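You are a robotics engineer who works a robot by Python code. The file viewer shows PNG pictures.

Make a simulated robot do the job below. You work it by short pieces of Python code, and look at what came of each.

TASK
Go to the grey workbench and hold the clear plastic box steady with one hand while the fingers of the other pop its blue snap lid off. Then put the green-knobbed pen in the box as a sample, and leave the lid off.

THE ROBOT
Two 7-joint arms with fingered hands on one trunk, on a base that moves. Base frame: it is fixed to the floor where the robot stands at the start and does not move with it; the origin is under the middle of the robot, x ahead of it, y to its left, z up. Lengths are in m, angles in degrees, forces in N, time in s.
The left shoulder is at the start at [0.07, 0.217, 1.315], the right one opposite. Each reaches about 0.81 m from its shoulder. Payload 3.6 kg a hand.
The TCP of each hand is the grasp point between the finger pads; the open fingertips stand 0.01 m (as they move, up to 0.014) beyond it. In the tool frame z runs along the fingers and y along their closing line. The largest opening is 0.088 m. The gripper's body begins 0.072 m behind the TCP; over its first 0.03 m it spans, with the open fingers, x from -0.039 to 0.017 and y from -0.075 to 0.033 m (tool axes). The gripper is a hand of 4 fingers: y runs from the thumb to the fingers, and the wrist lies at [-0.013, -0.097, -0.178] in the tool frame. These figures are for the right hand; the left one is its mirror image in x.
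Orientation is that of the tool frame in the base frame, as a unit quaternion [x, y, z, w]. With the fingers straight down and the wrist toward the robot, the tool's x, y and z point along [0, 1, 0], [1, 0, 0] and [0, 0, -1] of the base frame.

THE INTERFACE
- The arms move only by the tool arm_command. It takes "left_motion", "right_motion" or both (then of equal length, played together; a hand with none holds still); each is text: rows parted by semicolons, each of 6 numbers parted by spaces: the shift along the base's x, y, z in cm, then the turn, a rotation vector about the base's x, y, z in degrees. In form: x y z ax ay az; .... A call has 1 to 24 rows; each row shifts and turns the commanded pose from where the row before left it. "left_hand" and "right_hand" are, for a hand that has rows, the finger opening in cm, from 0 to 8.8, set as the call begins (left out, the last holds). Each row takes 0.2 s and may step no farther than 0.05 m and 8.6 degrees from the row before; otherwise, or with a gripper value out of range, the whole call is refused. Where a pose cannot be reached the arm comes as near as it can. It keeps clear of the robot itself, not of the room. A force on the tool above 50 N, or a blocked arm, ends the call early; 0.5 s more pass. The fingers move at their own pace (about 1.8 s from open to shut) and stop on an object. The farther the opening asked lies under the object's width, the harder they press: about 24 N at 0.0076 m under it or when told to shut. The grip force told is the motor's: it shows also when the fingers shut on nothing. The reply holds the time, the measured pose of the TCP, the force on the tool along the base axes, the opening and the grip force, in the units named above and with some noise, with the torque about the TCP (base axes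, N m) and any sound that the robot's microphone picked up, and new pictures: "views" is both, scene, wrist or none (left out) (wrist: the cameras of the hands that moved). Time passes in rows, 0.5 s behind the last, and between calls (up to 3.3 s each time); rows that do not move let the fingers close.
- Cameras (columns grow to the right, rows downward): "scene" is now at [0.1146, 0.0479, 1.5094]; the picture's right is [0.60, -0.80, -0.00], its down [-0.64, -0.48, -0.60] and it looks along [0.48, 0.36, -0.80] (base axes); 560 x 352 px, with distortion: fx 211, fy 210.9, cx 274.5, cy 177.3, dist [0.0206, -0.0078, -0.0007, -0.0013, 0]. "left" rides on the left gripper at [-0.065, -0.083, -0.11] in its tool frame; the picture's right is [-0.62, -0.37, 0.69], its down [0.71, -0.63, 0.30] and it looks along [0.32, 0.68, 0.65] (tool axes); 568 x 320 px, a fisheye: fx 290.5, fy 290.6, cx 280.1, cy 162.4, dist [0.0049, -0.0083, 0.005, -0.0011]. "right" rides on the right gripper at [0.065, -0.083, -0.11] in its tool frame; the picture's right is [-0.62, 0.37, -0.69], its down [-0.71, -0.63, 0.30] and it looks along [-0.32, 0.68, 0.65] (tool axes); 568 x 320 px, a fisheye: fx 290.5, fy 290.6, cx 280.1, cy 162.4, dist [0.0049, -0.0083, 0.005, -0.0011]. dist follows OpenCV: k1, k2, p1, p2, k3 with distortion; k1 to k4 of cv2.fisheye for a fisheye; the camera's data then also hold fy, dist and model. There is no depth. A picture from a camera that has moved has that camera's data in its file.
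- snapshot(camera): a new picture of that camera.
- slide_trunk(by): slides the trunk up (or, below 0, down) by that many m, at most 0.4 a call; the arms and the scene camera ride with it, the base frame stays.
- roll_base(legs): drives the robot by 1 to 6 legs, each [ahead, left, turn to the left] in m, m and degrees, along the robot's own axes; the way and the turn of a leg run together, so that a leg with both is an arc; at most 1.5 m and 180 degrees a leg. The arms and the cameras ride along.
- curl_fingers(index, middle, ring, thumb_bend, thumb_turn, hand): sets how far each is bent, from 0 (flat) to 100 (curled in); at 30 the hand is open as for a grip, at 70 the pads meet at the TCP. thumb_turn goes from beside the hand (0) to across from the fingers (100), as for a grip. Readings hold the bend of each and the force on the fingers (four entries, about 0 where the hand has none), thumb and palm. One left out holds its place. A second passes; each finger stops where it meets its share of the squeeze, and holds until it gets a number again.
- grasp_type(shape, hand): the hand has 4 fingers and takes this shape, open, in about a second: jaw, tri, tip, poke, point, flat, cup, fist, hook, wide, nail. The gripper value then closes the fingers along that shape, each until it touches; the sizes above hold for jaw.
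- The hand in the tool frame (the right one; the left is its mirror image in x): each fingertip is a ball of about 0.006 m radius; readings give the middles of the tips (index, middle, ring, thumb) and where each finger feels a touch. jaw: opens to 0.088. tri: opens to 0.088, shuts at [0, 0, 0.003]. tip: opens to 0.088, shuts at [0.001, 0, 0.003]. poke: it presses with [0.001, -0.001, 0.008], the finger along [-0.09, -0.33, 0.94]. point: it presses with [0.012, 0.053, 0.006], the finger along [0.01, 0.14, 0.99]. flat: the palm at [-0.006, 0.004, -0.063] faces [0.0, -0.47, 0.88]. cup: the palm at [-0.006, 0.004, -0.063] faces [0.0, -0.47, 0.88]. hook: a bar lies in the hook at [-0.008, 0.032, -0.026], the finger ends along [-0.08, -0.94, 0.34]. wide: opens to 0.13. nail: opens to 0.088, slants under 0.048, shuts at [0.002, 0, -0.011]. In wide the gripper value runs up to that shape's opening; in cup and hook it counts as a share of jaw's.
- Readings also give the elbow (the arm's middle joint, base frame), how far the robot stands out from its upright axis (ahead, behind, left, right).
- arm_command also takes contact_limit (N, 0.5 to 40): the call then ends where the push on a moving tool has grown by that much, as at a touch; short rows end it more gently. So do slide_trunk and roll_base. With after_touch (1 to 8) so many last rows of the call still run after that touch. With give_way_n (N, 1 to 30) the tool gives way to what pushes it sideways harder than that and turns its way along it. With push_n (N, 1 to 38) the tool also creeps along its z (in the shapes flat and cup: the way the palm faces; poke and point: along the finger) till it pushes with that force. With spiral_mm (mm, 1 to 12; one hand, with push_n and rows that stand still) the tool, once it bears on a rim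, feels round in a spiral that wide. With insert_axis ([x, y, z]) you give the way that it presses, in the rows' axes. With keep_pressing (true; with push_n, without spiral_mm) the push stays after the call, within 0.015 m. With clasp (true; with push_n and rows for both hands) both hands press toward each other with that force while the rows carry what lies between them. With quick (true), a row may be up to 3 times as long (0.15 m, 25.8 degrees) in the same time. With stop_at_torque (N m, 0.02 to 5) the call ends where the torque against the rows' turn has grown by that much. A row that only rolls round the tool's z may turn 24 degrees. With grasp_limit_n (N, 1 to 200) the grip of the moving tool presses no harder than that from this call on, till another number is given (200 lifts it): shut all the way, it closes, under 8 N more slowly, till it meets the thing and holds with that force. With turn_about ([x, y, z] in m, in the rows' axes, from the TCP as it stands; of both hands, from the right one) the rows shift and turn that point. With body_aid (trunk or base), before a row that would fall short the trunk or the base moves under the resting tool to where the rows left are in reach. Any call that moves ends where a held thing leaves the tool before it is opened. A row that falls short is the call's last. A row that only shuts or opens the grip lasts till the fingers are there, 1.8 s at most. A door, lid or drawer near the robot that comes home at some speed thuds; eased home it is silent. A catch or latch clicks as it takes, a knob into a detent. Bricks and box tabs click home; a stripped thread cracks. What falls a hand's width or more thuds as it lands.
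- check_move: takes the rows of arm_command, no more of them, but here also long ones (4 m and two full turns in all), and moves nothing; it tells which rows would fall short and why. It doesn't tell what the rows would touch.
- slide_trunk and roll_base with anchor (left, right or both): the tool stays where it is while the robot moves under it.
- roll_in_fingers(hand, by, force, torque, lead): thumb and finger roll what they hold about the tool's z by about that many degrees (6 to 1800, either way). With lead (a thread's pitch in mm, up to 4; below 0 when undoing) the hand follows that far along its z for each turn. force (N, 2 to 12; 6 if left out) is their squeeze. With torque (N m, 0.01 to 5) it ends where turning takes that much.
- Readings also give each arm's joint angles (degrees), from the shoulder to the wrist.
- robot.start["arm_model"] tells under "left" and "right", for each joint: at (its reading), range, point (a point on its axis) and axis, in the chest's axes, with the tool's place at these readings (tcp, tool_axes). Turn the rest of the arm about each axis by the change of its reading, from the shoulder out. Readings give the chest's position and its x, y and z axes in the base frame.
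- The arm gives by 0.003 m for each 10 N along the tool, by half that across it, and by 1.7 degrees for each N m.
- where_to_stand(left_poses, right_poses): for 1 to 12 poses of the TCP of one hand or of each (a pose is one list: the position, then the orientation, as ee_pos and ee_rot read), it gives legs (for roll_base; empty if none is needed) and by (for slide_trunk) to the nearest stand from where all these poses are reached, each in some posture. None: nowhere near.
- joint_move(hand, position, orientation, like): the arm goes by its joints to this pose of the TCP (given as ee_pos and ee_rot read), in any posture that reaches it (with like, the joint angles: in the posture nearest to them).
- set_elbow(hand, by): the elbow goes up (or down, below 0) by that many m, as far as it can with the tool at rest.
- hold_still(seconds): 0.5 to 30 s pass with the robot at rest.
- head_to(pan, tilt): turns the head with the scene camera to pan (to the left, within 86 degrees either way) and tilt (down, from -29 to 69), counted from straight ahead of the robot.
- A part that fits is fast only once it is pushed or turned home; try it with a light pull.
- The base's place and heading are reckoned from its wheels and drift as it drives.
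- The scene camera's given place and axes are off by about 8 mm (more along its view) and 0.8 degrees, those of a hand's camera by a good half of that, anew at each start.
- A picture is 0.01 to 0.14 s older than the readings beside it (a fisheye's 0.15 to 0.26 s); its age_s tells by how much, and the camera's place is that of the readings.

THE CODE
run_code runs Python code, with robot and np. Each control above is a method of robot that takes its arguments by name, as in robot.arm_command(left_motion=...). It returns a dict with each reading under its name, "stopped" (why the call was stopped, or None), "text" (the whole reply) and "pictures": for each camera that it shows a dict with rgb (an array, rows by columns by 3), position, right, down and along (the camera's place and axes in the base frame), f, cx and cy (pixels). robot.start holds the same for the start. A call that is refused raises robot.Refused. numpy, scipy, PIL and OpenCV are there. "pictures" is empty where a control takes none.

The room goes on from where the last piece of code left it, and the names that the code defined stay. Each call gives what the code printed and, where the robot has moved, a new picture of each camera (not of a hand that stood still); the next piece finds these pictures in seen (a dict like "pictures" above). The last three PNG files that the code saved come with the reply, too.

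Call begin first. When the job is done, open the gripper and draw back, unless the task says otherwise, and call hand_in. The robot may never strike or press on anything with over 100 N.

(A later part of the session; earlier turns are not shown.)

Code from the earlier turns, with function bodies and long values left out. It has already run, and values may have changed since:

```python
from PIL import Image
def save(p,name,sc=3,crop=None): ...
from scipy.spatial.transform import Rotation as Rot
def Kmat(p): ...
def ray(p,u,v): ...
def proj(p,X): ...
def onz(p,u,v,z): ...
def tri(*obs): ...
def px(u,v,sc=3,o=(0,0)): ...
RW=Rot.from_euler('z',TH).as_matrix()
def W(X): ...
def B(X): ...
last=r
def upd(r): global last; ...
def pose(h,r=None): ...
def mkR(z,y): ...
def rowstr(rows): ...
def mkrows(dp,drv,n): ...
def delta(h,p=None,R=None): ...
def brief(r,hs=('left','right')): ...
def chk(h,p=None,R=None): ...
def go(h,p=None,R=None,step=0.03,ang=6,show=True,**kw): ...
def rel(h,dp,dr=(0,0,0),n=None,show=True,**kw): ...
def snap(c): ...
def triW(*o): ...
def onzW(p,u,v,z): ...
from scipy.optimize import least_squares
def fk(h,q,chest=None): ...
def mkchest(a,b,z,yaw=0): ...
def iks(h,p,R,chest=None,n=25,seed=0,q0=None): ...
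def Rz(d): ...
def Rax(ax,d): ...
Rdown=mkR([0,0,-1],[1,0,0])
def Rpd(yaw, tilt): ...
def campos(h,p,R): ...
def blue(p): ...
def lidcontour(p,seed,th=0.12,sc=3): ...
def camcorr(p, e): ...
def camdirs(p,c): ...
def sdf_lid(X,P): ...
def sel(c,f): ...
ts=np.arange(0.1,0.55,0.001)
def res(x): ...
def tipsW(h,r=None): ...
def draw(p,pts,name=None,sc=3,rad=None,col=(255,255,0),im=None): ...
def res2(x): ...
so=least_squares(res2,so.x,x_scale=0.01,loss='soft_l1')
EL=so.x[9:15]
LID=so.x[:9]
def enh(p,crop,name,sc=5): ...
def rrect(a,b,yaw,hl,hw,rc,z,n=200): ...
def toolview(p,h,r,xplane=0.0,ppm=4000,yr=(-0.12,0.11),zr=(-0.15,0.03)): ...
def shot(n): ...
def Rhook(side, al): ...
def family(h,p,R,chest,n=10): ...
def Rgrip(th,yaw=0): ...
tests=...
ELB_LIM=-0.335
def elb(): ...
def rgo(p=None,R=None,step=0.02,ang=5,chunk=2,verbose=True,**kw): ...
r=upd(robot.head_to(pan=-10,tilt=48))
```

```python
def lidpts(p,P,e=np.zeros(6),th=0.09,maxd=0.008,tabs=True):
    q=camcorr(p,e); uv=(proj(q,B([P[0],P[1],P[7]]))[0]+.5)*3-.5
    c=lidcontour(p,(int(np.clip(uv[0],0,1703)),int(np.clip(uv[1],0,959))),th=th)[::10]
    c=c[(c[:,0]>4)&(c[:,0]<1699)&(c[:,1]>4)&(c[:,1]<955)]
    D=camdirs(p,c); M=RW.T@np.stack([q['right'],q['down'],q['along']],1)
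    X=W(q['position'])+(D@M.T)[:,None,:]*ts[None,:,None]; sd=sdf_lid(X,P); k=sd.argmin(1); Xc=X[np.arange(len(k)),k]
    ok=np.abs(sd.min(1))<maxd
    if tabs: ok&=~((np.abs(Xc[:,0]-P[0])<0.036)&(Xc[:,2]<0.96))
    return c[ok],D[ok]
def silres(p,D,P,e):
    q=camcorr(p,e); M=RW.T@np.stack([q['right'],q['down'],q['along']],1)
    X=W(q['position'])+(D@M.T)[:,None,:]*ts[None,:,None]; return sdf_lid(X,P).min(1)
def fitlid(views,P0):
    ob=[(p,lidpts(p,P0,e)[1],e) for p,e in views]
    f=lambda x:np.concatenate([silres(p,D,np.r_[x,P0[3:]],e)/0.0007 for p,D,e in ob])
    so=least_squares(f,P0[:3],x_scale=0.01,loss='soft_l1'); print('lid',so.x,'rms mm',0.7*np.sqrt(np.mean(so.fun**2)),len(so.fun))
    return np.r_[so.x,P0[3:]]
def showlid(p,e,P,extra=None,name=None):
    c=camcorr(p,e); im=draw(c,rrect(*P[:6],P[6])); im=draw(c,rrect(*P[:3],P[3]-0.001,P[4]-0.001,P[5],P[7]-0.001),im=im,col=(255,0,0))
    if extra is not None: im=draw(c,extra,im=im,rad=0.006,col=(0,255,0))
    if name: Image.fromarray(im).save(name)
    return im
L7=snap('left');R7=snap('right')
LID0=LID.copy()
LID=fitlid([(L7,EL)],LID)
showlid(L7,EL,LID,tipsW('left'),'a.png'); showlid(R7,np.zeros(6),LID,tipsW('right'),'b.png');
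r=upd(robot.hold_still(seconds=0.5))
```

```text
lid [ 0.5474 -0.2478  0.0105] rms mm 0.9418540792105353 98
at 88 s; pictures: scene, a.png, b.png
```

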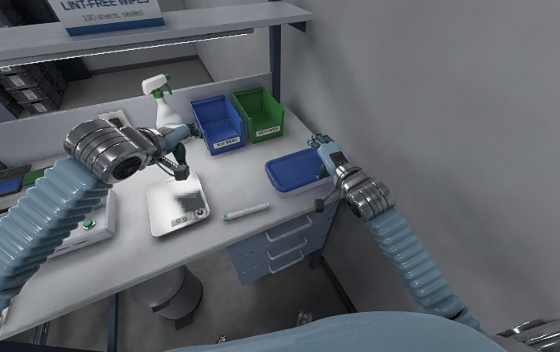

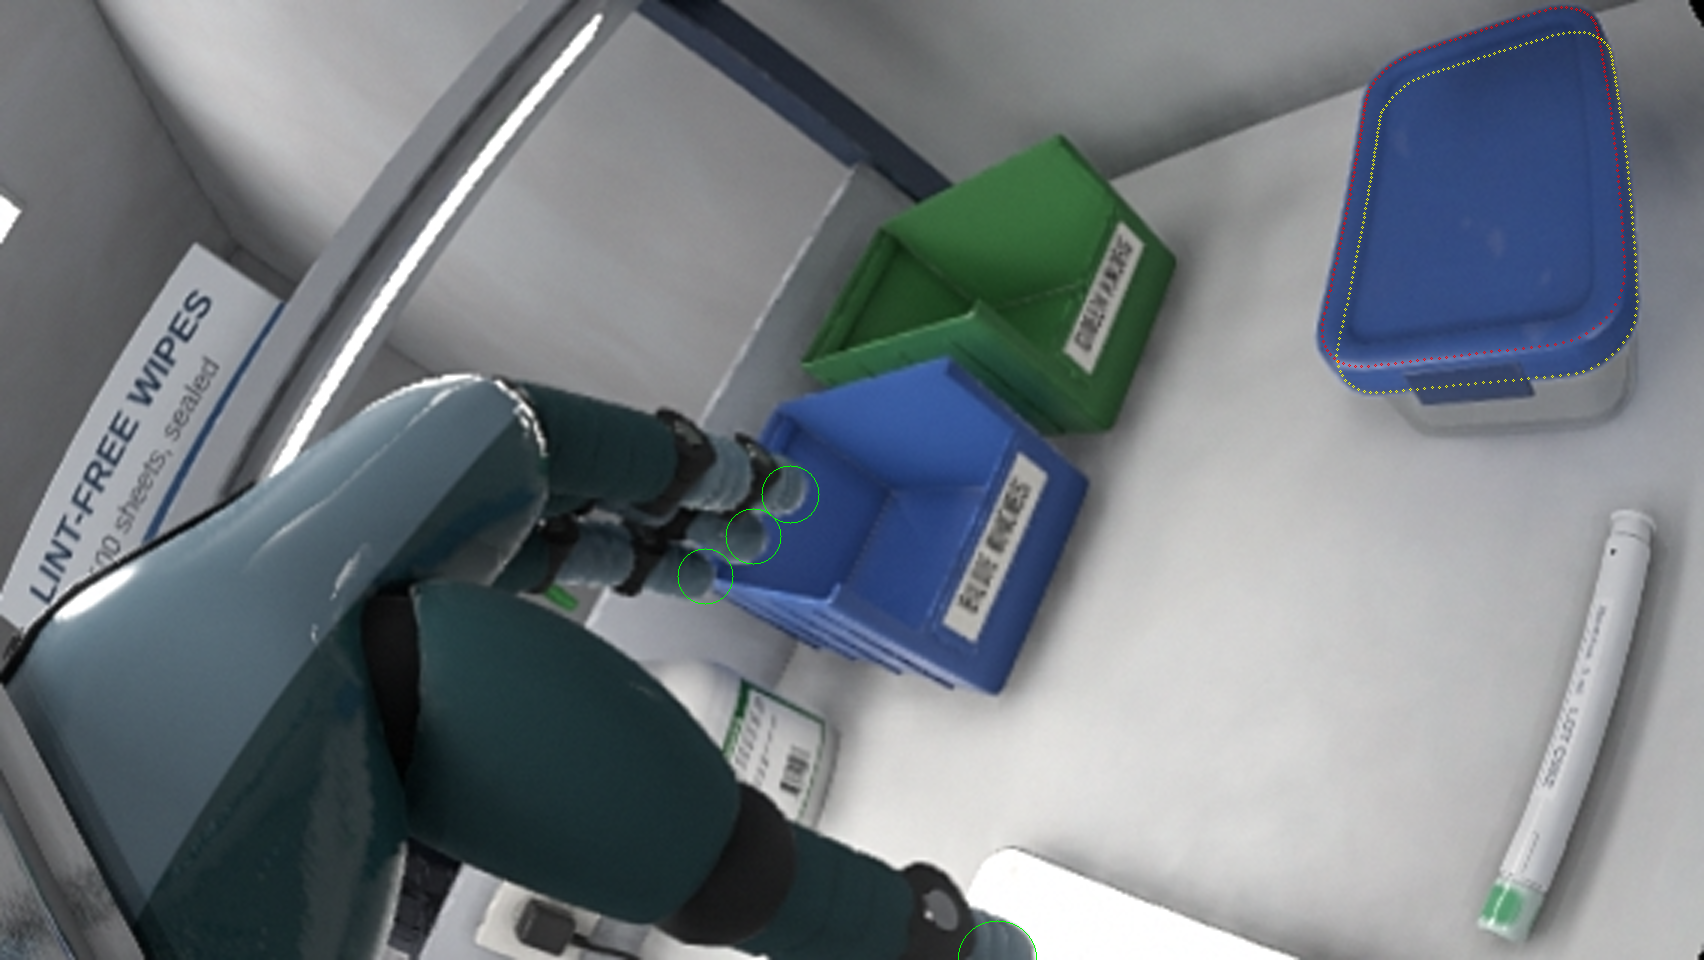

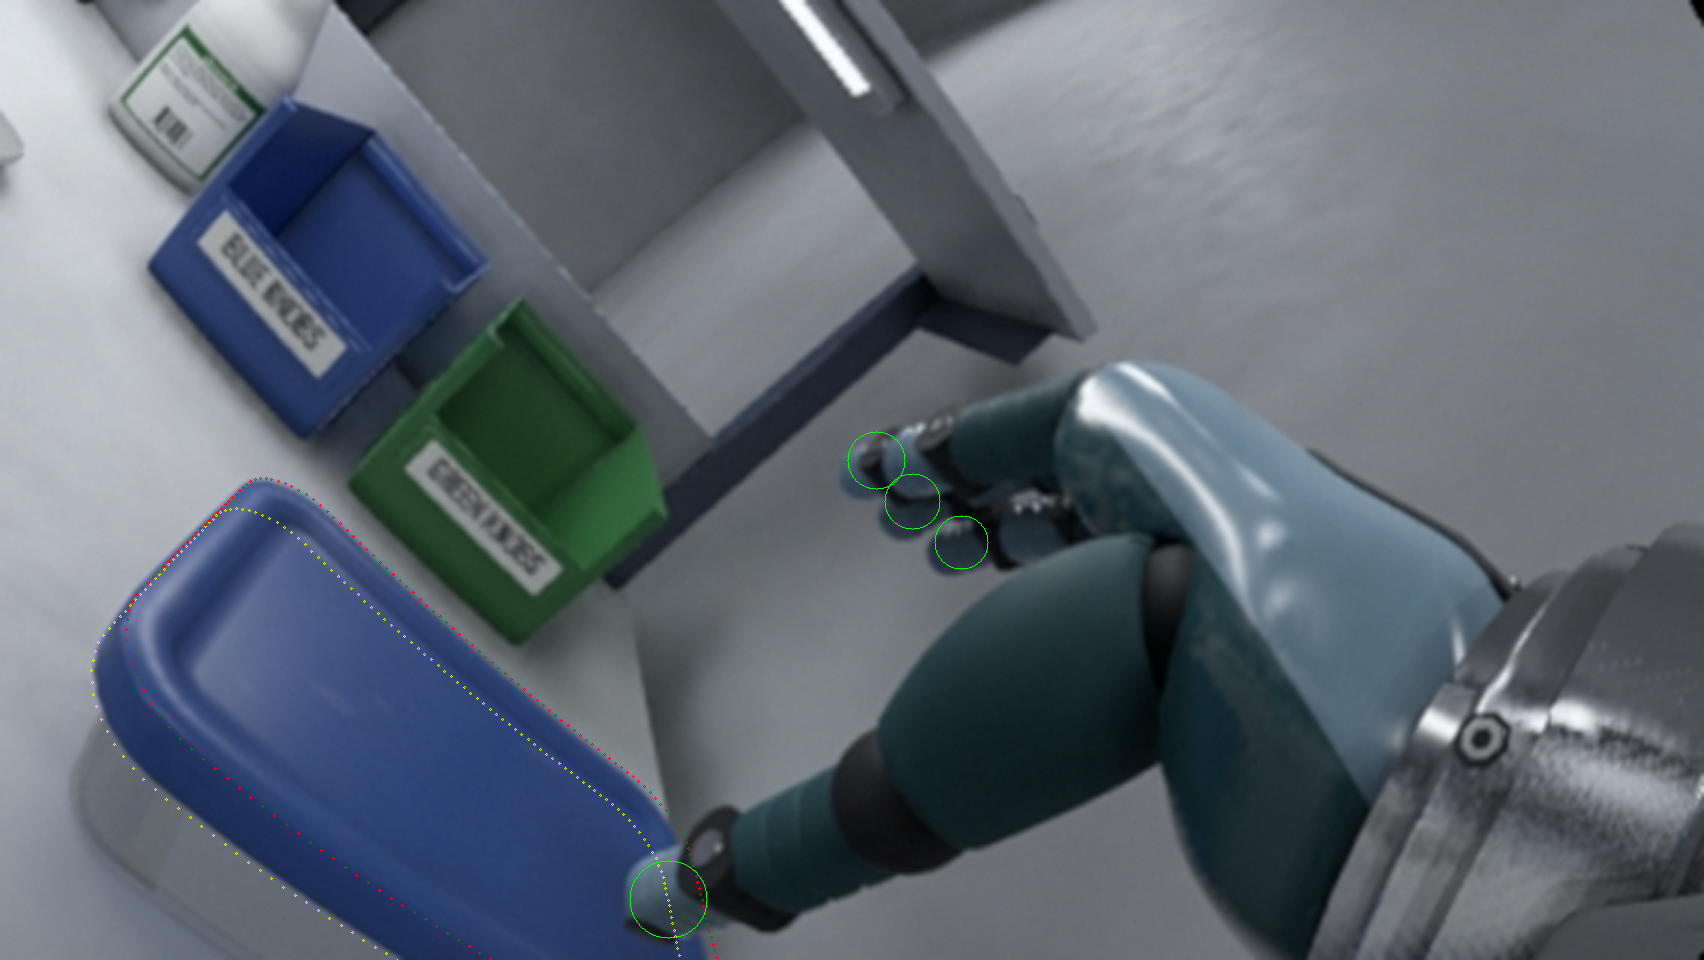

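```python
LID[1]=-0.2465
r=rgo([0.485,-0.237,1.03],Rpd(0,40),right_hand=6.6)
r=upd(robot.hold_still(seconds=1)); print(r['right_bend'],r['right_fingertips'])
b0=r['right_bend']
for tb in(50,60,70):
    r=upd(robot.curl_fingers(thumb_bend=tb,hand='right')); r=upd(robot.hold_still(seconds=0.5)); print(r['right_bend'],r['right_fingertips'])
r=rel('right',[0,0,0],n=3,right_hand=6.6); r=upd(robot.hold_still(seconds=1)); print(r['right_bend'],r['right_fingertips']); print(tipsW('right'))
```

```text
elbow b: [-0.278, -0.288]
right p [ 0.4852 -0.237   1.0311] z [ 0.64 -0.   -0.77] y [ 0.77 -0.01  0.64] F [ 0.9  1.  -0.3] open 0.0655 grip 0.0 ff [0.0, 0.0, 0.0, 0.0, 0.0, 0.0]
    q [-4.1, 31.9, -10.0, 122.4, 13.3, -33.1, 18.6] elb [-0.016 -0.288  1.025] bend [40.0, 40.0, 40.0, 40.0, 99.0]
   > right joints allow a turn about the tool's z of: [30.0, -30.0]
   > stops so far: 1
[40.0, 40.0, 40.0, 40.0, 99.0] [[0.0052, 0.0392, 0.0035], [-0.0097, 0.0387, 0.0026], [-0.0228, 0.0402, 0.0002], [-0.0001, -0.0396, 0.0029]]
[40.0, 40.0, 40.0, 48.0, 99.0] [[0.0052, 0.0392, 0.0035], [-0.0097, 0.0387, 0.0026], [-0.0228, 0.0402, 0.0002], [0.0019, -0.0289, 0.0027]]
[40.0, 40.0, 40.0, 51.0, 99.0] [[0.0052, 0.0392, 0.0035], [-0.0097, 0.0387, 0.0026], [-0.0228, 0.0402, 0.0002], [0.0028, -0.018, 0.0035]]
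[40.0, 40.0, 40.0, 72.0, 99.0] [[0.0052, 0.0392, 0.0035], [-0.0097, 0.0387, 0.0026], [-0.0228, 0.0402, 0.0002], [0.0041, -0.0069, 0.0026]]
right p [ 0.4849 -0.2367  1.0314] z [ 0.64 -0.   -0.77] y [ 0.77 -0.01  0.64] F [-0.1 -0.5  0.4] open 0.0661 grip 0.0 ff [0.0, 0.0, 0.0, 0.0, 0.0, 0.1]
    q [-4.2, 31.8, -10.0, 122.4, 13.2, -33.1, 18.6] elb [-0.017 -0.287  1.022] bend [40.0, 41.0, 41.0, 41.0, 99.0]
   > right joints allow a turn about the tool's z of: [30.0, -30.0]
   > stops so far: 1
[40.0, 40.0, 40.0, 40.0, 99.0] [[0.0052, 0.0392, 0.0035], [-0.0088, 0.0393, 0.0021], [-0.0237, 0.0389, 0.0003], [0.0006, -0.0393, 0.0021]]
[[ 0.5172 -0.2317  1.054 ]
 [ 0.5163 -0.2457  1.0551]
 [ 0.5147 -0.2606  1.0562]
 [ 0.4562 -0.2358  1.0045]]
at 98 s; pictures: scene, right
```

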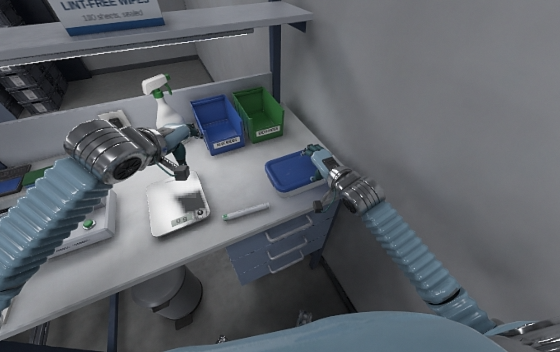

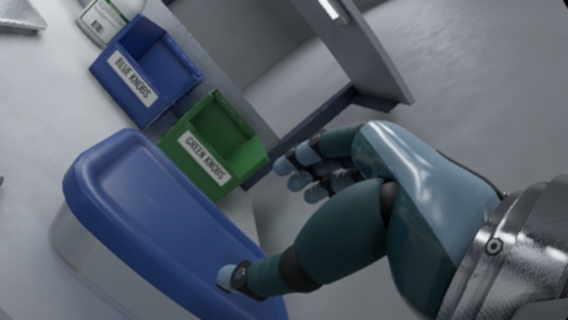

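```python
def chkpath(h,wps):
    p0,R0=pose(h); rows=[]
    for p,R in wps:
        p=np.array(p,float); rows+=mkrows(p-p0,Rot.from_matrix(R@R0.T).as_rotvec(degrees=True),1); p0,R0=p,R
    print(robot.check_move(**{h+'_motion':rowstr(rows)})['text'])
wps=[([0.55,0.02,1.08],Rz(45)@Rdown),([0.55,-0.06,1.04],Rhook(1,60)),([0.556,-0.14,0.954],Rhook(1,60)),([0.556,-0.172,0.954],Rhook(1,60)),([0.556,-0.15,0.975],Rhook(1,60))]
chkpath('left',wps)
wps2=[([0.55,0.02,1.08],Rz(45)@Rdown),([0.55,-0.06,1.04],Rz(-10)@Rhook(1,55)),([0.556,-0.14,0.954],Rz(-10)@Rhook(1,55))]
chkpath('left',wps2)
```

```text
every row is in reach
left fingertips at the last pose, as now bent (base frame): [[0.541, 0.196, 0.933], [0.529, 0.188, 0.932], [0.516, 0.182, 0.933], [0.563, 0.152, 1.019]]
every row is in reach
left fingertips at the last pose, as now bent (base frame): [[0.538, 0.209, 0.914], [0.525, 0.203, 0.913], [0.511, 0.2, 0.915], [0.555, 0.155, 0.996]]
at 98 s; pictures: scene
```

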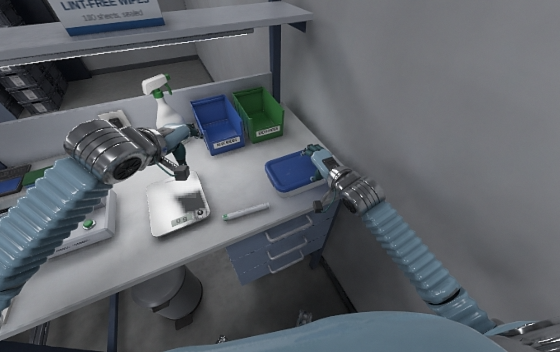

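```python
r=upd(robot.grasp_type(shape='hook',hand='left'))
r=go('left',*wps[0],step=0.02,ang=5)
r=go('left',*wps[1],step=0.02,ang=5)
r=upd(robot.hold_still(seconds=1)); print(r['left_fingertips']); print(tipsW('left'))
L8=snap('left'); showlid(L8,EL,LID,tipsW('left'),'a.png');
```

```text
left p [0.552  0.0214 1.0809] z [ 0. -0. -1.] y [ 0.71  0.71 -0.  ] F [-0.  -0.2  0.5] open 0.0399 grip 0.0 ff [0.0, 0.0, 0.0, 0.0, 0.0, 0.0]
    q [83.5, 22.6, -83.1, 90.4, 52.1, -115.1, 119.1] elb [0.402 0.279 1.235] bend [59.0, 53.0, 58.0, 77.0, 13.0]
   > left joints allow a turn about the tool's z of: [260.0, -70.0]
   > stops so far: 1
left p [ 0.5487 -0.0592  1.0409] z [-0.   -0.87 -0.5 ] y [ 0.01  0.5  -0.87] F [-0.1  0.3 -0.1] open 0.0399 grip 0.0 ff [0.1, 0.0, 0.0, 0.0, 0.0, 0.0]
    q [66.2, 31.8, -67.1, 88.5, 78.6, -77.7, 155.8] elb [0.382 0.327 1.176] bend [59.0, 53.0, 58.0, 77.0, 13.0]
   > left joints allow a turn about the tool's z of: [360.0, -40.0]
   > stops so far: 1
[[-0.007, 0.0275, -0.0139], [0.0095, 0.0301, -0.0089], [0.0235, 0.0265, -0.0128], [-0.0418, 0.0393, -0.0351]]
[[ 0.5557 -0.0337  1.024 ]
 [ 0.5392 -0.0367  1.0192]
 [ 0.5252 -0.035   1.0243]
 [ 0.5906 -0.0096  1.0245]]
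at 109 s; pictures: scene, left, a.png
```

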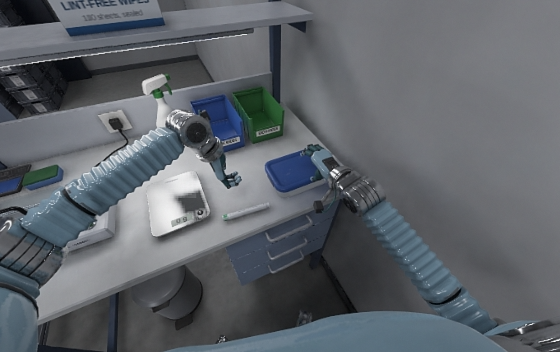

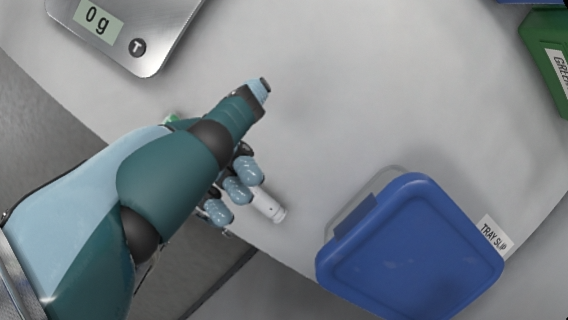

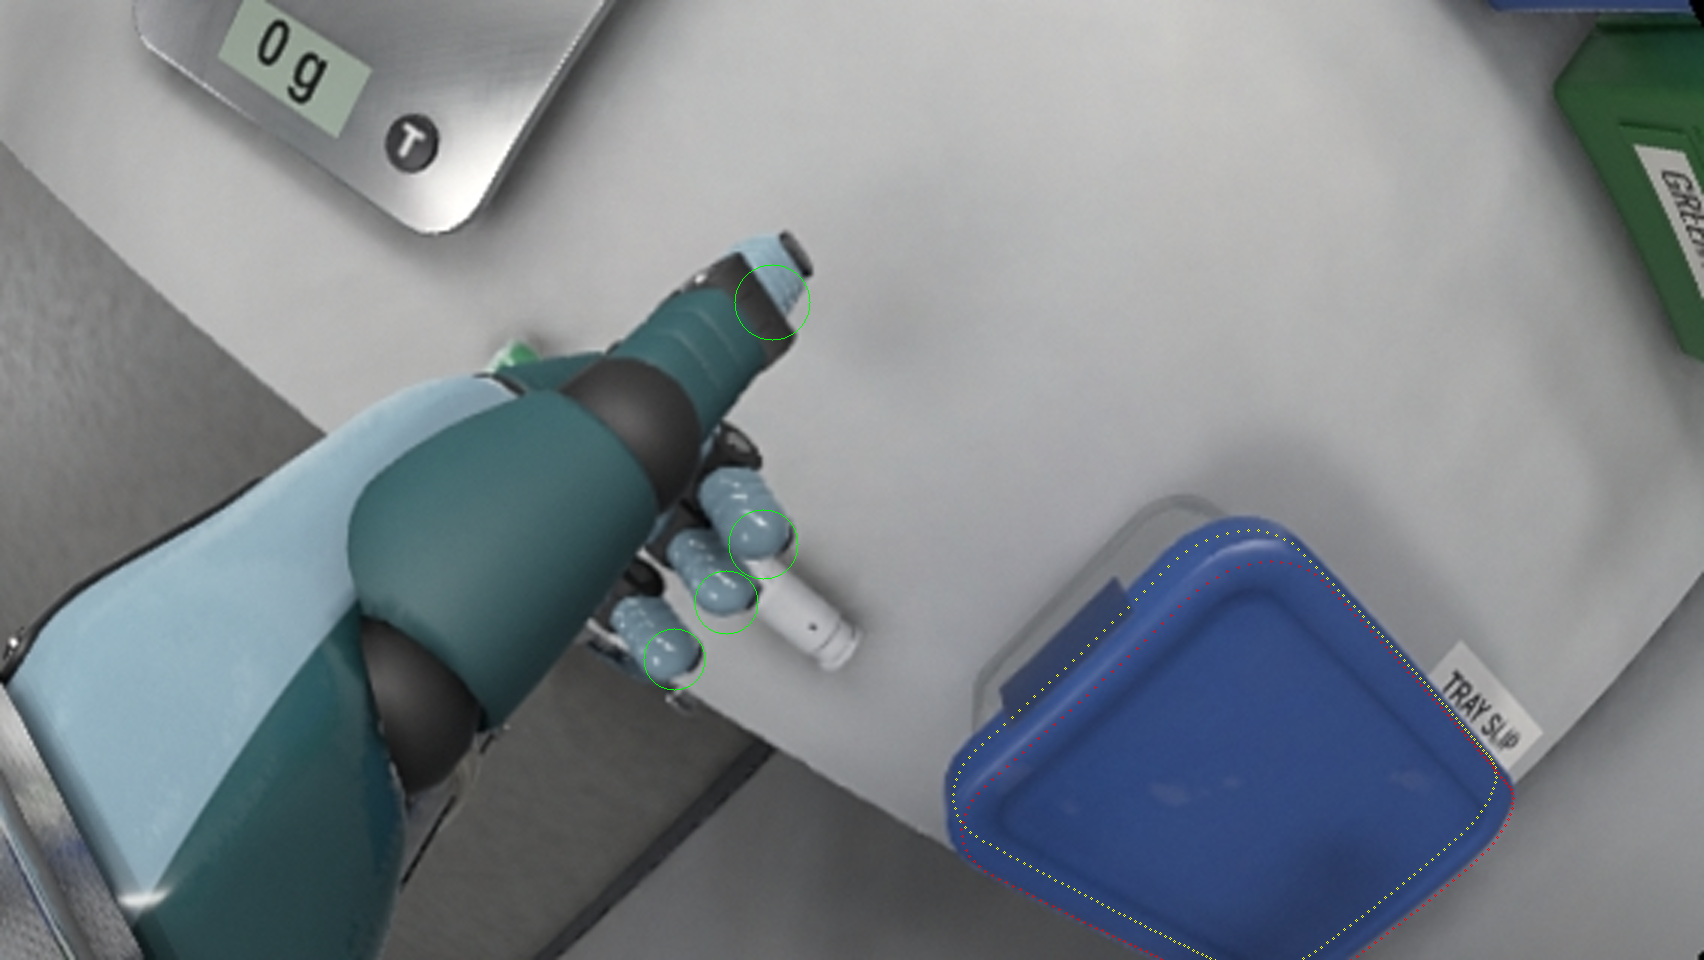

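```python
ob2=[(p,lidpts(p,LID,EL)[1]) for p in(L7,L8)]
def res3(x):
    o=[res2(x[:17])]
    P=np.r_[x[17:20],x[3:9]]
    for p,D in ob2: o.append(silres(p,D,P,x[9:15])/0.0007)
    return np.concatenate(o)
so3=least_squares(res3,np.r_[so.x,LID[:3]],x_scale=0.01,loss='soft_l1')
print(so3.x,np.sqrt(np.mean(so3.fun**2)))
EL=so3.x[9:15]; LID=np.r_[so3.x[17:20],so3.x[3:9]]; print(LID)
showlid(L8,EL,LID,tipsW('left'),'a.png');
r=rgo([0.487,-0.237,0.962],Rpd(0,40),step=0.012,contact_limit=3)
print(tipsW('right'))
```

```text
[ 0.5486 -0.2428  0.0143  0.1059  0.0701  0.0305  0.9508  0.9671 -0.0026 -0.0007  0.0041 -0.0027  0.0028 -0.0063  0.0053 -0.0012  0.0029  0.5471
 -0.2453  0.0063] 0.682413353387126
[ 0.5471 -0.2453  0.0063  0.1059  0.0701  0.0305  0.9508  0.9671 -0.0026]
elbow b: [-0.285, -0.276, -0.269]
right p [ 0.4861 -0.2374  0.9605] z [ 0.64 -0.   -0.76] y [ 0.76 -0.    0.64] F [-0.2 -0.1  0.2] open 0.0656 grip 0.1 ff [0.0, 0.0, 0.1, 0.1, 0.0, 0.0]
    q [-7.3, 27.9, -12.1, 113.0, 9.5, -21.8, 16.4] elb [-0.025 -0.269  1.014] bend [40.0, 40.0, 40.0, 40.0, 99.0]
   > right joints allow a turn about the tool's z of: [20.0, -30.0]
   > stops so far: 1
[[ 0.5183 -0.2324  0.9831]
 [ 0.5174 -0.2464  0.9842]
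 [ 0.5159 -0.2613  0.9853]
 [ 0.4574 -0.2367  0.9336]]
at 113 s; pictures: scene, right, a.png
```

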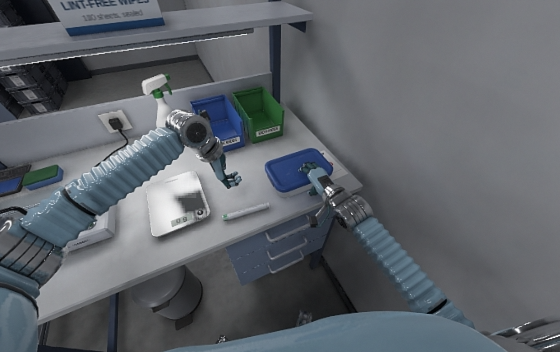

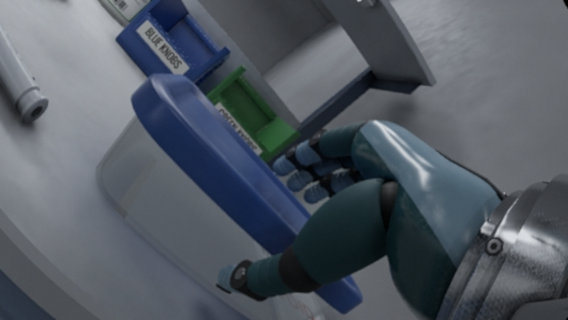

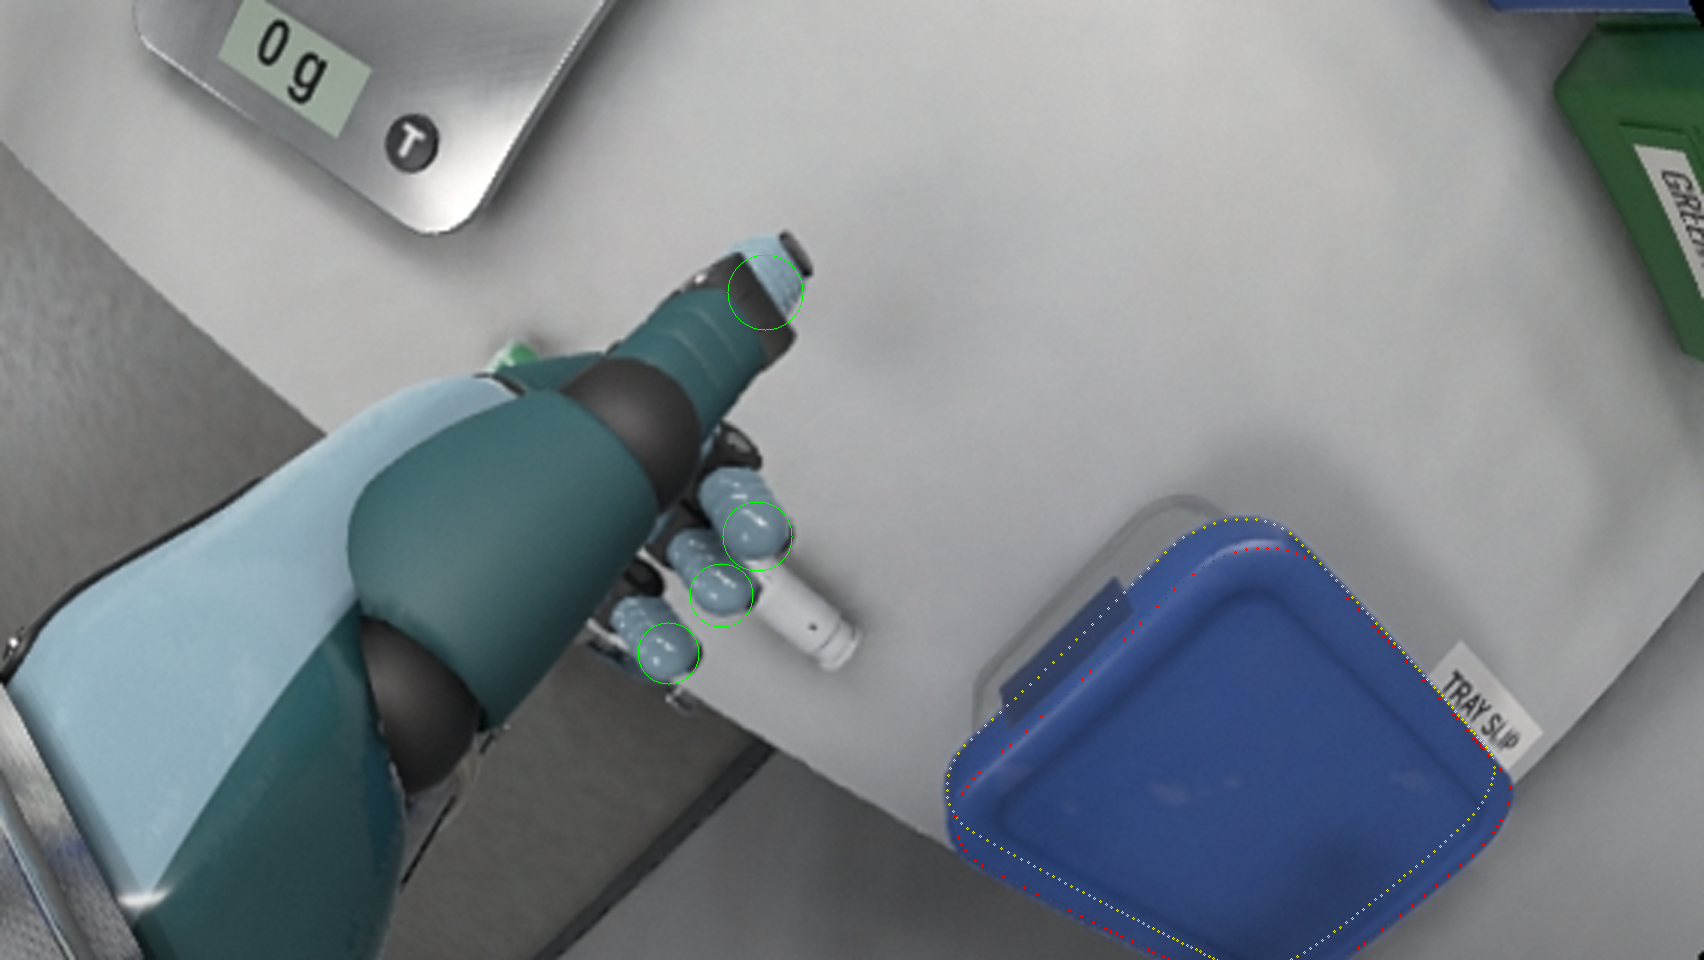

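```python
r=rel('right',[0.012,0,-0.003],n=3,contact_limit=2)
r=rel('right',[0,0,-0.018],n=12,contact_limit=2.5)
print(tipsW('right')); print([l for l in r['text'].split('\n') if 'touch' in l])
```

```text
right p [ 0.4991 -0.2376  0.9576] z [ 0.64 -0.   -0.77] y [ 0.76 -0.01  0.64] F [0.3 1.4 0.1] open 0.0656 grip 0.0 ff [0.1, 0.0, 0.0, 0.1, 0.0, 0.1]
    q [-4.5, 27.3, -13.4, 110.1, 9.8, -21.4, 16.1] elb [-0.011 -0.269  1.013] bend [40.0, 40.0, 40.0, 40.0, 99.0]
   > right joints allow a turn about the tool's z of: [20.0, -30.0]
   > stops so far: 1
right p [ 0.4989 -0.2372  0.9481] z [ 0.64 -0.   -0.76] y [ 0.76 -0.01  0.64] F [ 0.4 -1.   1.2] open 0.0655 grip 0.1 ff [0.7, 0.8, 0.0, 0.0, 0.0, 0.0]
    q [-4.8, 26.6, -13.6, 108.7, 9.2, -19.8, 15.8] elb [-0.014 -0.267  1.014] bend [40.0, 40.0, 40.0, 40.0, 99.0]
STOPPED stopped in row 10 (right hand): the force on the tool changed by as much as was asked; the commanded pose now lies on the row's line, as far along as the tool got
   > right_touch: [[0.005, 0.0358, 0.007], [-0.0089, 0.0366, 0.0067], -, -]
   > right joints allow a turn about the tool's z of: [20.0, -30.0]
   > stops so far: 1
   > stopped in row 10 (right hand): the force on the tool changed by as much as was asked; the commanded pose now lies on the row's line, as far along as the tool got
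[[ 0.5312 -0.2323  0.9707]
 [ 0.5302 -0.2463  0.9718]
 [ 0.5287 -0.2612  0.9729]
 [ 0.4702 -0.2364  0.9212]]
['right_touch: [[0.005, 0.0358, 0.007], [-0.0089, 0.0366, 0.0067], -, -]']
at 116 s; pictures: scene, right
```

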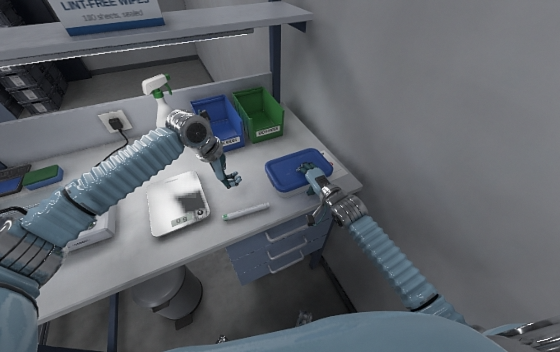

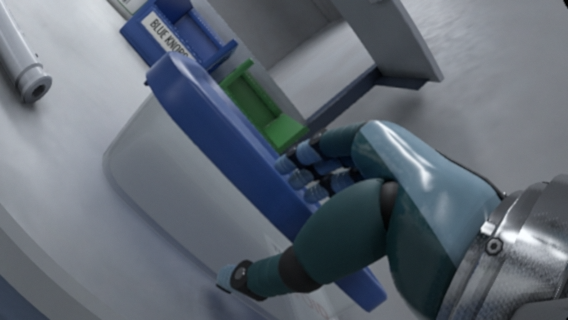

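```python
def st(h,r=None):
    r=r or last; p,R=pose(h,r)
    t=[l for l in r['text'].split('\n') if l.startswith(h+'_touch')]
    snd=[l for l in r['text'].split('\n') if any(k in l.lower() for k in('sound','click','thud','heard','micro','leant'))]
    print(h,p,'F',W(r[h+'_wrist_force']).round(1),'ff',r[h+'_finger forces'],'bend',r[h+'_bend'],snd, r['stopped'] or '')
def nudge(h,dp,dr=(0,0,0),n=1,still=3,**kw):
    rows=mkrows(np.array(dp,float),np.array(dr,float),n)+[[0]*6]*still
    r=upd(robot.arm_command(**{h+'_motion':rowstr(rows)},**kw)); st(h); return r
for i in range(8):
    r=nudge('right',[0,0,-0.001])
    if W(r['right_wrist_force'])[2]>14: break
print(tipsW('right'))
```

```text
right [ 0.4987 -0.2371  0.9477] F [-0.5 -0.   2.1] ff [1.8, 1.3, 0.0, 0.0, 0.0, 0.0] bend [40.0, 40.0, 40.0, 40.0, 99.0] [] 
right [ 0.4989 -0.237   0.9477] F [ 1.8 -0.8  3. ] ff [1.7, 1.8, 0.0, 0.1, 0.1, 0.0] bend [40.0, 40.0, 40.0, 40.0, 99.0] [] 
right [ 0.499  -0.2367  0.9476] F [0.4 0.2 4.5] ff [1.9, 2.9, 0.1, 0.0, 0.0, 0.0] bend [40.0, 40.0, 40.0, 40.0, 99.0] [] 
right [ 0.4981 -0.2362  0.9476] F [ 0.9 -0.5  5.8] ff [1.7, 3.9, 0.0, 0.0, 0.1, 0.1] bend [40.0, 39.0, 40.0, 40.0, 99.0] [] 
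right [ 0.4986 -0.2372  0.9474] F [-0.  -0.2  6.3] ff [3.3, 3.3, 0.1, 0.0, 0.0, 0.1] bend [39.0, 40.0, 40.0, 40.0, 99.0] [] 
right [ 0.4985 -0.2372  0.9478] F [ 0.5 -0.5  7.9] ff [2.2, 5.7, 0.0, 0.0, 0.0, 0.0] bend [40.0, 40.0, 40.0, 40.0, 99.0] [] 
right [ 0.4986 -0.2369  0.9475] F [-1.   0.7  9.3] ff [2.6, 6.5, 0.0, 0.0, 0.1, 0.0] bend [40.0, 40.0, 40.0, 40.0, 99.0] [] 
right [ 0.4987 -0.2368  0.9476] F [-1.5 -0.1  9.5] ff [3.2, 6.1, 0.2, 0.0, 0.0, 0.1] bend [40.0, 40.0, 40.0, 40.0, 99.0] [] 
[[ 0.5306 -0.2323  0.9701]
 [ 0.5301 -0.2466  0.971 ]
 [ 0.528  -0.2606  0.9731]
 [ 0.4706 -0.236   0.9201]]
at 124 s; pictures: scene
```

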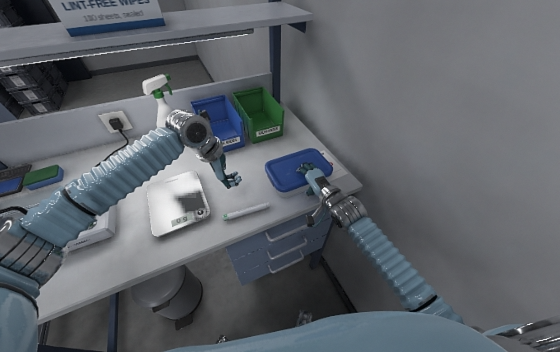

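```python
for i in range(4):
    r=nudge('right',[0,0,-0.002])
    if W(r['right_wrist_force'])[2]>16: break
for tb in(48,51,53,55,57):
    r=upd(robot.curl_fingers(thumb_bend=tb,hand='right')); st('right'); print(tipsW('right')[3])
    if r['right_finger forces'][4]>2 or r['right_finger forces'][3]>2: break
print(r['text'])
```

```text
right [ 0.4986 -0.237   0.9471] F [-0.6 -0.6 11.2] ff [2.7, 8.3, 0.0, 0.0, 0.0, 0.1] bend [40.0, 39.0, 40.0, 40.0, 99.0] [] 
right [ 0.4986 -0.2372  0.9464] F [-1.7 -0.4 12.8] ff [3.3, 9.9, 0.1, 0.1, 0.0, 0.0] bend [40.0, 39.0, 40.0, 40.0, 99.0] [] 
right [ 0.4986 -0.2372  0.9464] F [ 0.3  0.3 14.7] ff [3.7, 11.5, 0.0, 0.0, 0.1, 0.1] bend [40.0, 39.0, 40.0, 40.0, 99.0] [] 
right [ 0.4984 -0.2363  0.9454] F [-0.3 -0.8 16.3] ff [4.8, 12.2, 0.0, 0.0, 0.1, 0.1] bend [40.0, 39.0, 40.0, 40.0, 99.0] [] 
right [ 0.4983 -0.2366  0.9454] F [-0.7 -0.4 16.3] ff [5.5, 11.5, 0.0, 0.0, 0.1, 0.0] bend [40.0, 39.0, 40.0, 46.0, 99.0] [] 
[ 0.4779 -0.2354  0.9225]
right [ 0.4983 -0.2366  0.9454] F [-0.8 -0.8 16.4] ff [5.6, 11.5, 0.1, 0.1, 0.1, 0.1] bend [40.0, 39.0, 40.0, 48.0, 99.0] [] 
[ 0.4793 -0.2342  0.9251]
right [ 0.4981 -0.2366  0.9453] F [-1.7  0.1 17.4] ff [6.3, 11.3, 0.0, 0.0, 1.3, 0.0] bend [40.0, 39.0, 40.0, 50.0, 99.0] [] 
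[ 0.4809 -0.2339  0.9265]
right [ 0.4983 -0.2361  0.9452] F [-0.1 -0.  16.7] ff [4.9, 12.3, 0.0, 0.0, 1.1, 0.1] bend [39.0, 39.0, 40.0, 59.0, 99.0] [] 
[ 0.487  -0.2333  0.9333]
right [ 0.4978 -0.2351  0.9428] F [-2.1 -0.3 12.8] ff [5.0, 6.3, 1.8, 0.0, 0.0, 0.1] bend [36.0, 35.0, 38.0, 55.0, 99.0] [] 
[ 0.4836 -0.2332  0.9283]
clock: 134.1
left_ee_pos: [0.4928, 0.2461, 1.0422]
left_ee_rot: [-0.241, 0.832, -0.479, 0.142]
left_wrist_force: [0.4, -0.2, -0.9]
left_mean force: [-0.44, -0.06, -0.22]
left_ft_torque: [-0.01, 0.0, -0.02]
left_opening: 0.0399
left_grip_force: 0.0
left_shape: hook
left_bend: [59.0, 53.0, 58.0, 77.0, 13.0]
left_finger forces: [0.1, 0.1, 0.1, 0.0, 0.0, 0.0]
left_fingertips: [[-0.007, 0.0275, -0.0139], [0.0095, 0.0301, -0.0089], [0.0235, 0.0265, -0.0128], [-0.0418, 0.0393, -0.0351]]
left_joint angles: [66.3, 31.7, -67.1, 88.5, 78.6, -77.7, 155.8]
left_elbow: [0.1445, 0.4829, 1.1786]
right_ee_pos: [0.5459, 0.0711, 0.9428]
right_ee_rot: [0.449, 0.819, 0.314, 0.172]
right_wrist_force: [-1.6, -1.4, 12.8]
right_mean force: [-2.01, -0.96, 13.72]
right_ft_torque: [0.22, -0.5, -0.02]
right_opening: 0.0489
right_grip_force: 6.5
right_shape: fingers
right_bend: [36.0, 35.0, 38.0, 55.0, 99.0]
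right_finger forces: [5.0, 6.3, 1.8, 0.0, 0.0, 0.1]
right_fingertips: [[0.0047, 0.0442, 0.0034], [-0.0075, 0.0447, 0.0031], [-0.0225, 0.0417, -0.0003], [0.0018, -0.0202, 0.0013]]
right_touch: [[0.0053, 0.0418, 0.0055], [-0.0089, 0.0431, 0.0068], [-0.0232, 0.0385, 0.0032], -]
right_joint angles: [-5.4, 25.6, -13.6, 106.9, 8.3, -16.2, 15.4]
right_elbow: [0.1269, -0.2269, 1.0106]
trunk travel left (down, up): [-0.755, 0.185]
robot x, y, heading: [-0.0431, 0.0635, 17.2]
stands out: [0.631, 0.336, 0.416, 0.401]
chest position: [-0.0449, 0.0661, 1.2646]
chest axes: [[0.954, 0.2999, 0.0022], [-0.2999, 0.954, -0.0004], [-0.0023, -0.0003, 1.0]]
head pan, tilt: [-9.9, 47.9]
stops so far: 1
at 134 s; pictures: scene, right
```

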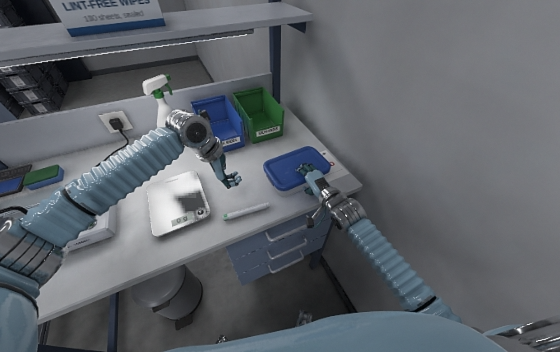

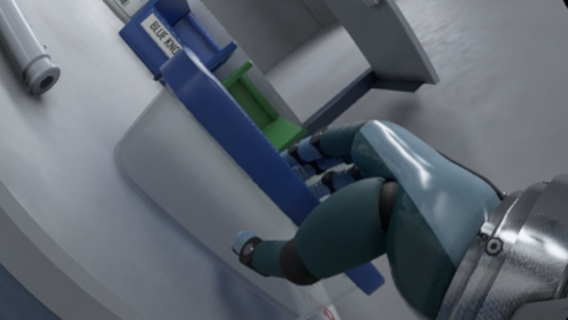

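```python
r=upd(robot.hold_still(seconds=1.5)); st('right'); print(tipsW('right'))
L9=snap('left'); LID=fitlid([(L9,EL)],LID); showlid(L9,EL,LID,np.vstack([tipsW('left'),tipsW('right')]),'a.png');
R9=snap('right'); showlid(R9,np.zeros(6),LID,tipsW('right'),'b.png');
```

```text
right [ 0.4981 -0.235   0.9426] F [-2.2  0.1 13. ] ff [5.3, 6.1, 1.2, 0.1, 0.0, 0.1] bend [36.0, 35.0, 37.0, 55.0, 99.0] [] 
[[ 0.5318 -0.2304  0.9714]
 [ 0.5327 -0.2431  0.9716]
 [ 0.5288 -0.2576  0.9707]
 [ 0.4839 -0.2332  0.9281]]
lid [ 0.5569 -0.2431  0.0791] rms mm 3.475628172621854 92
at 136 s; pictures: scene, a.png, b.png
```

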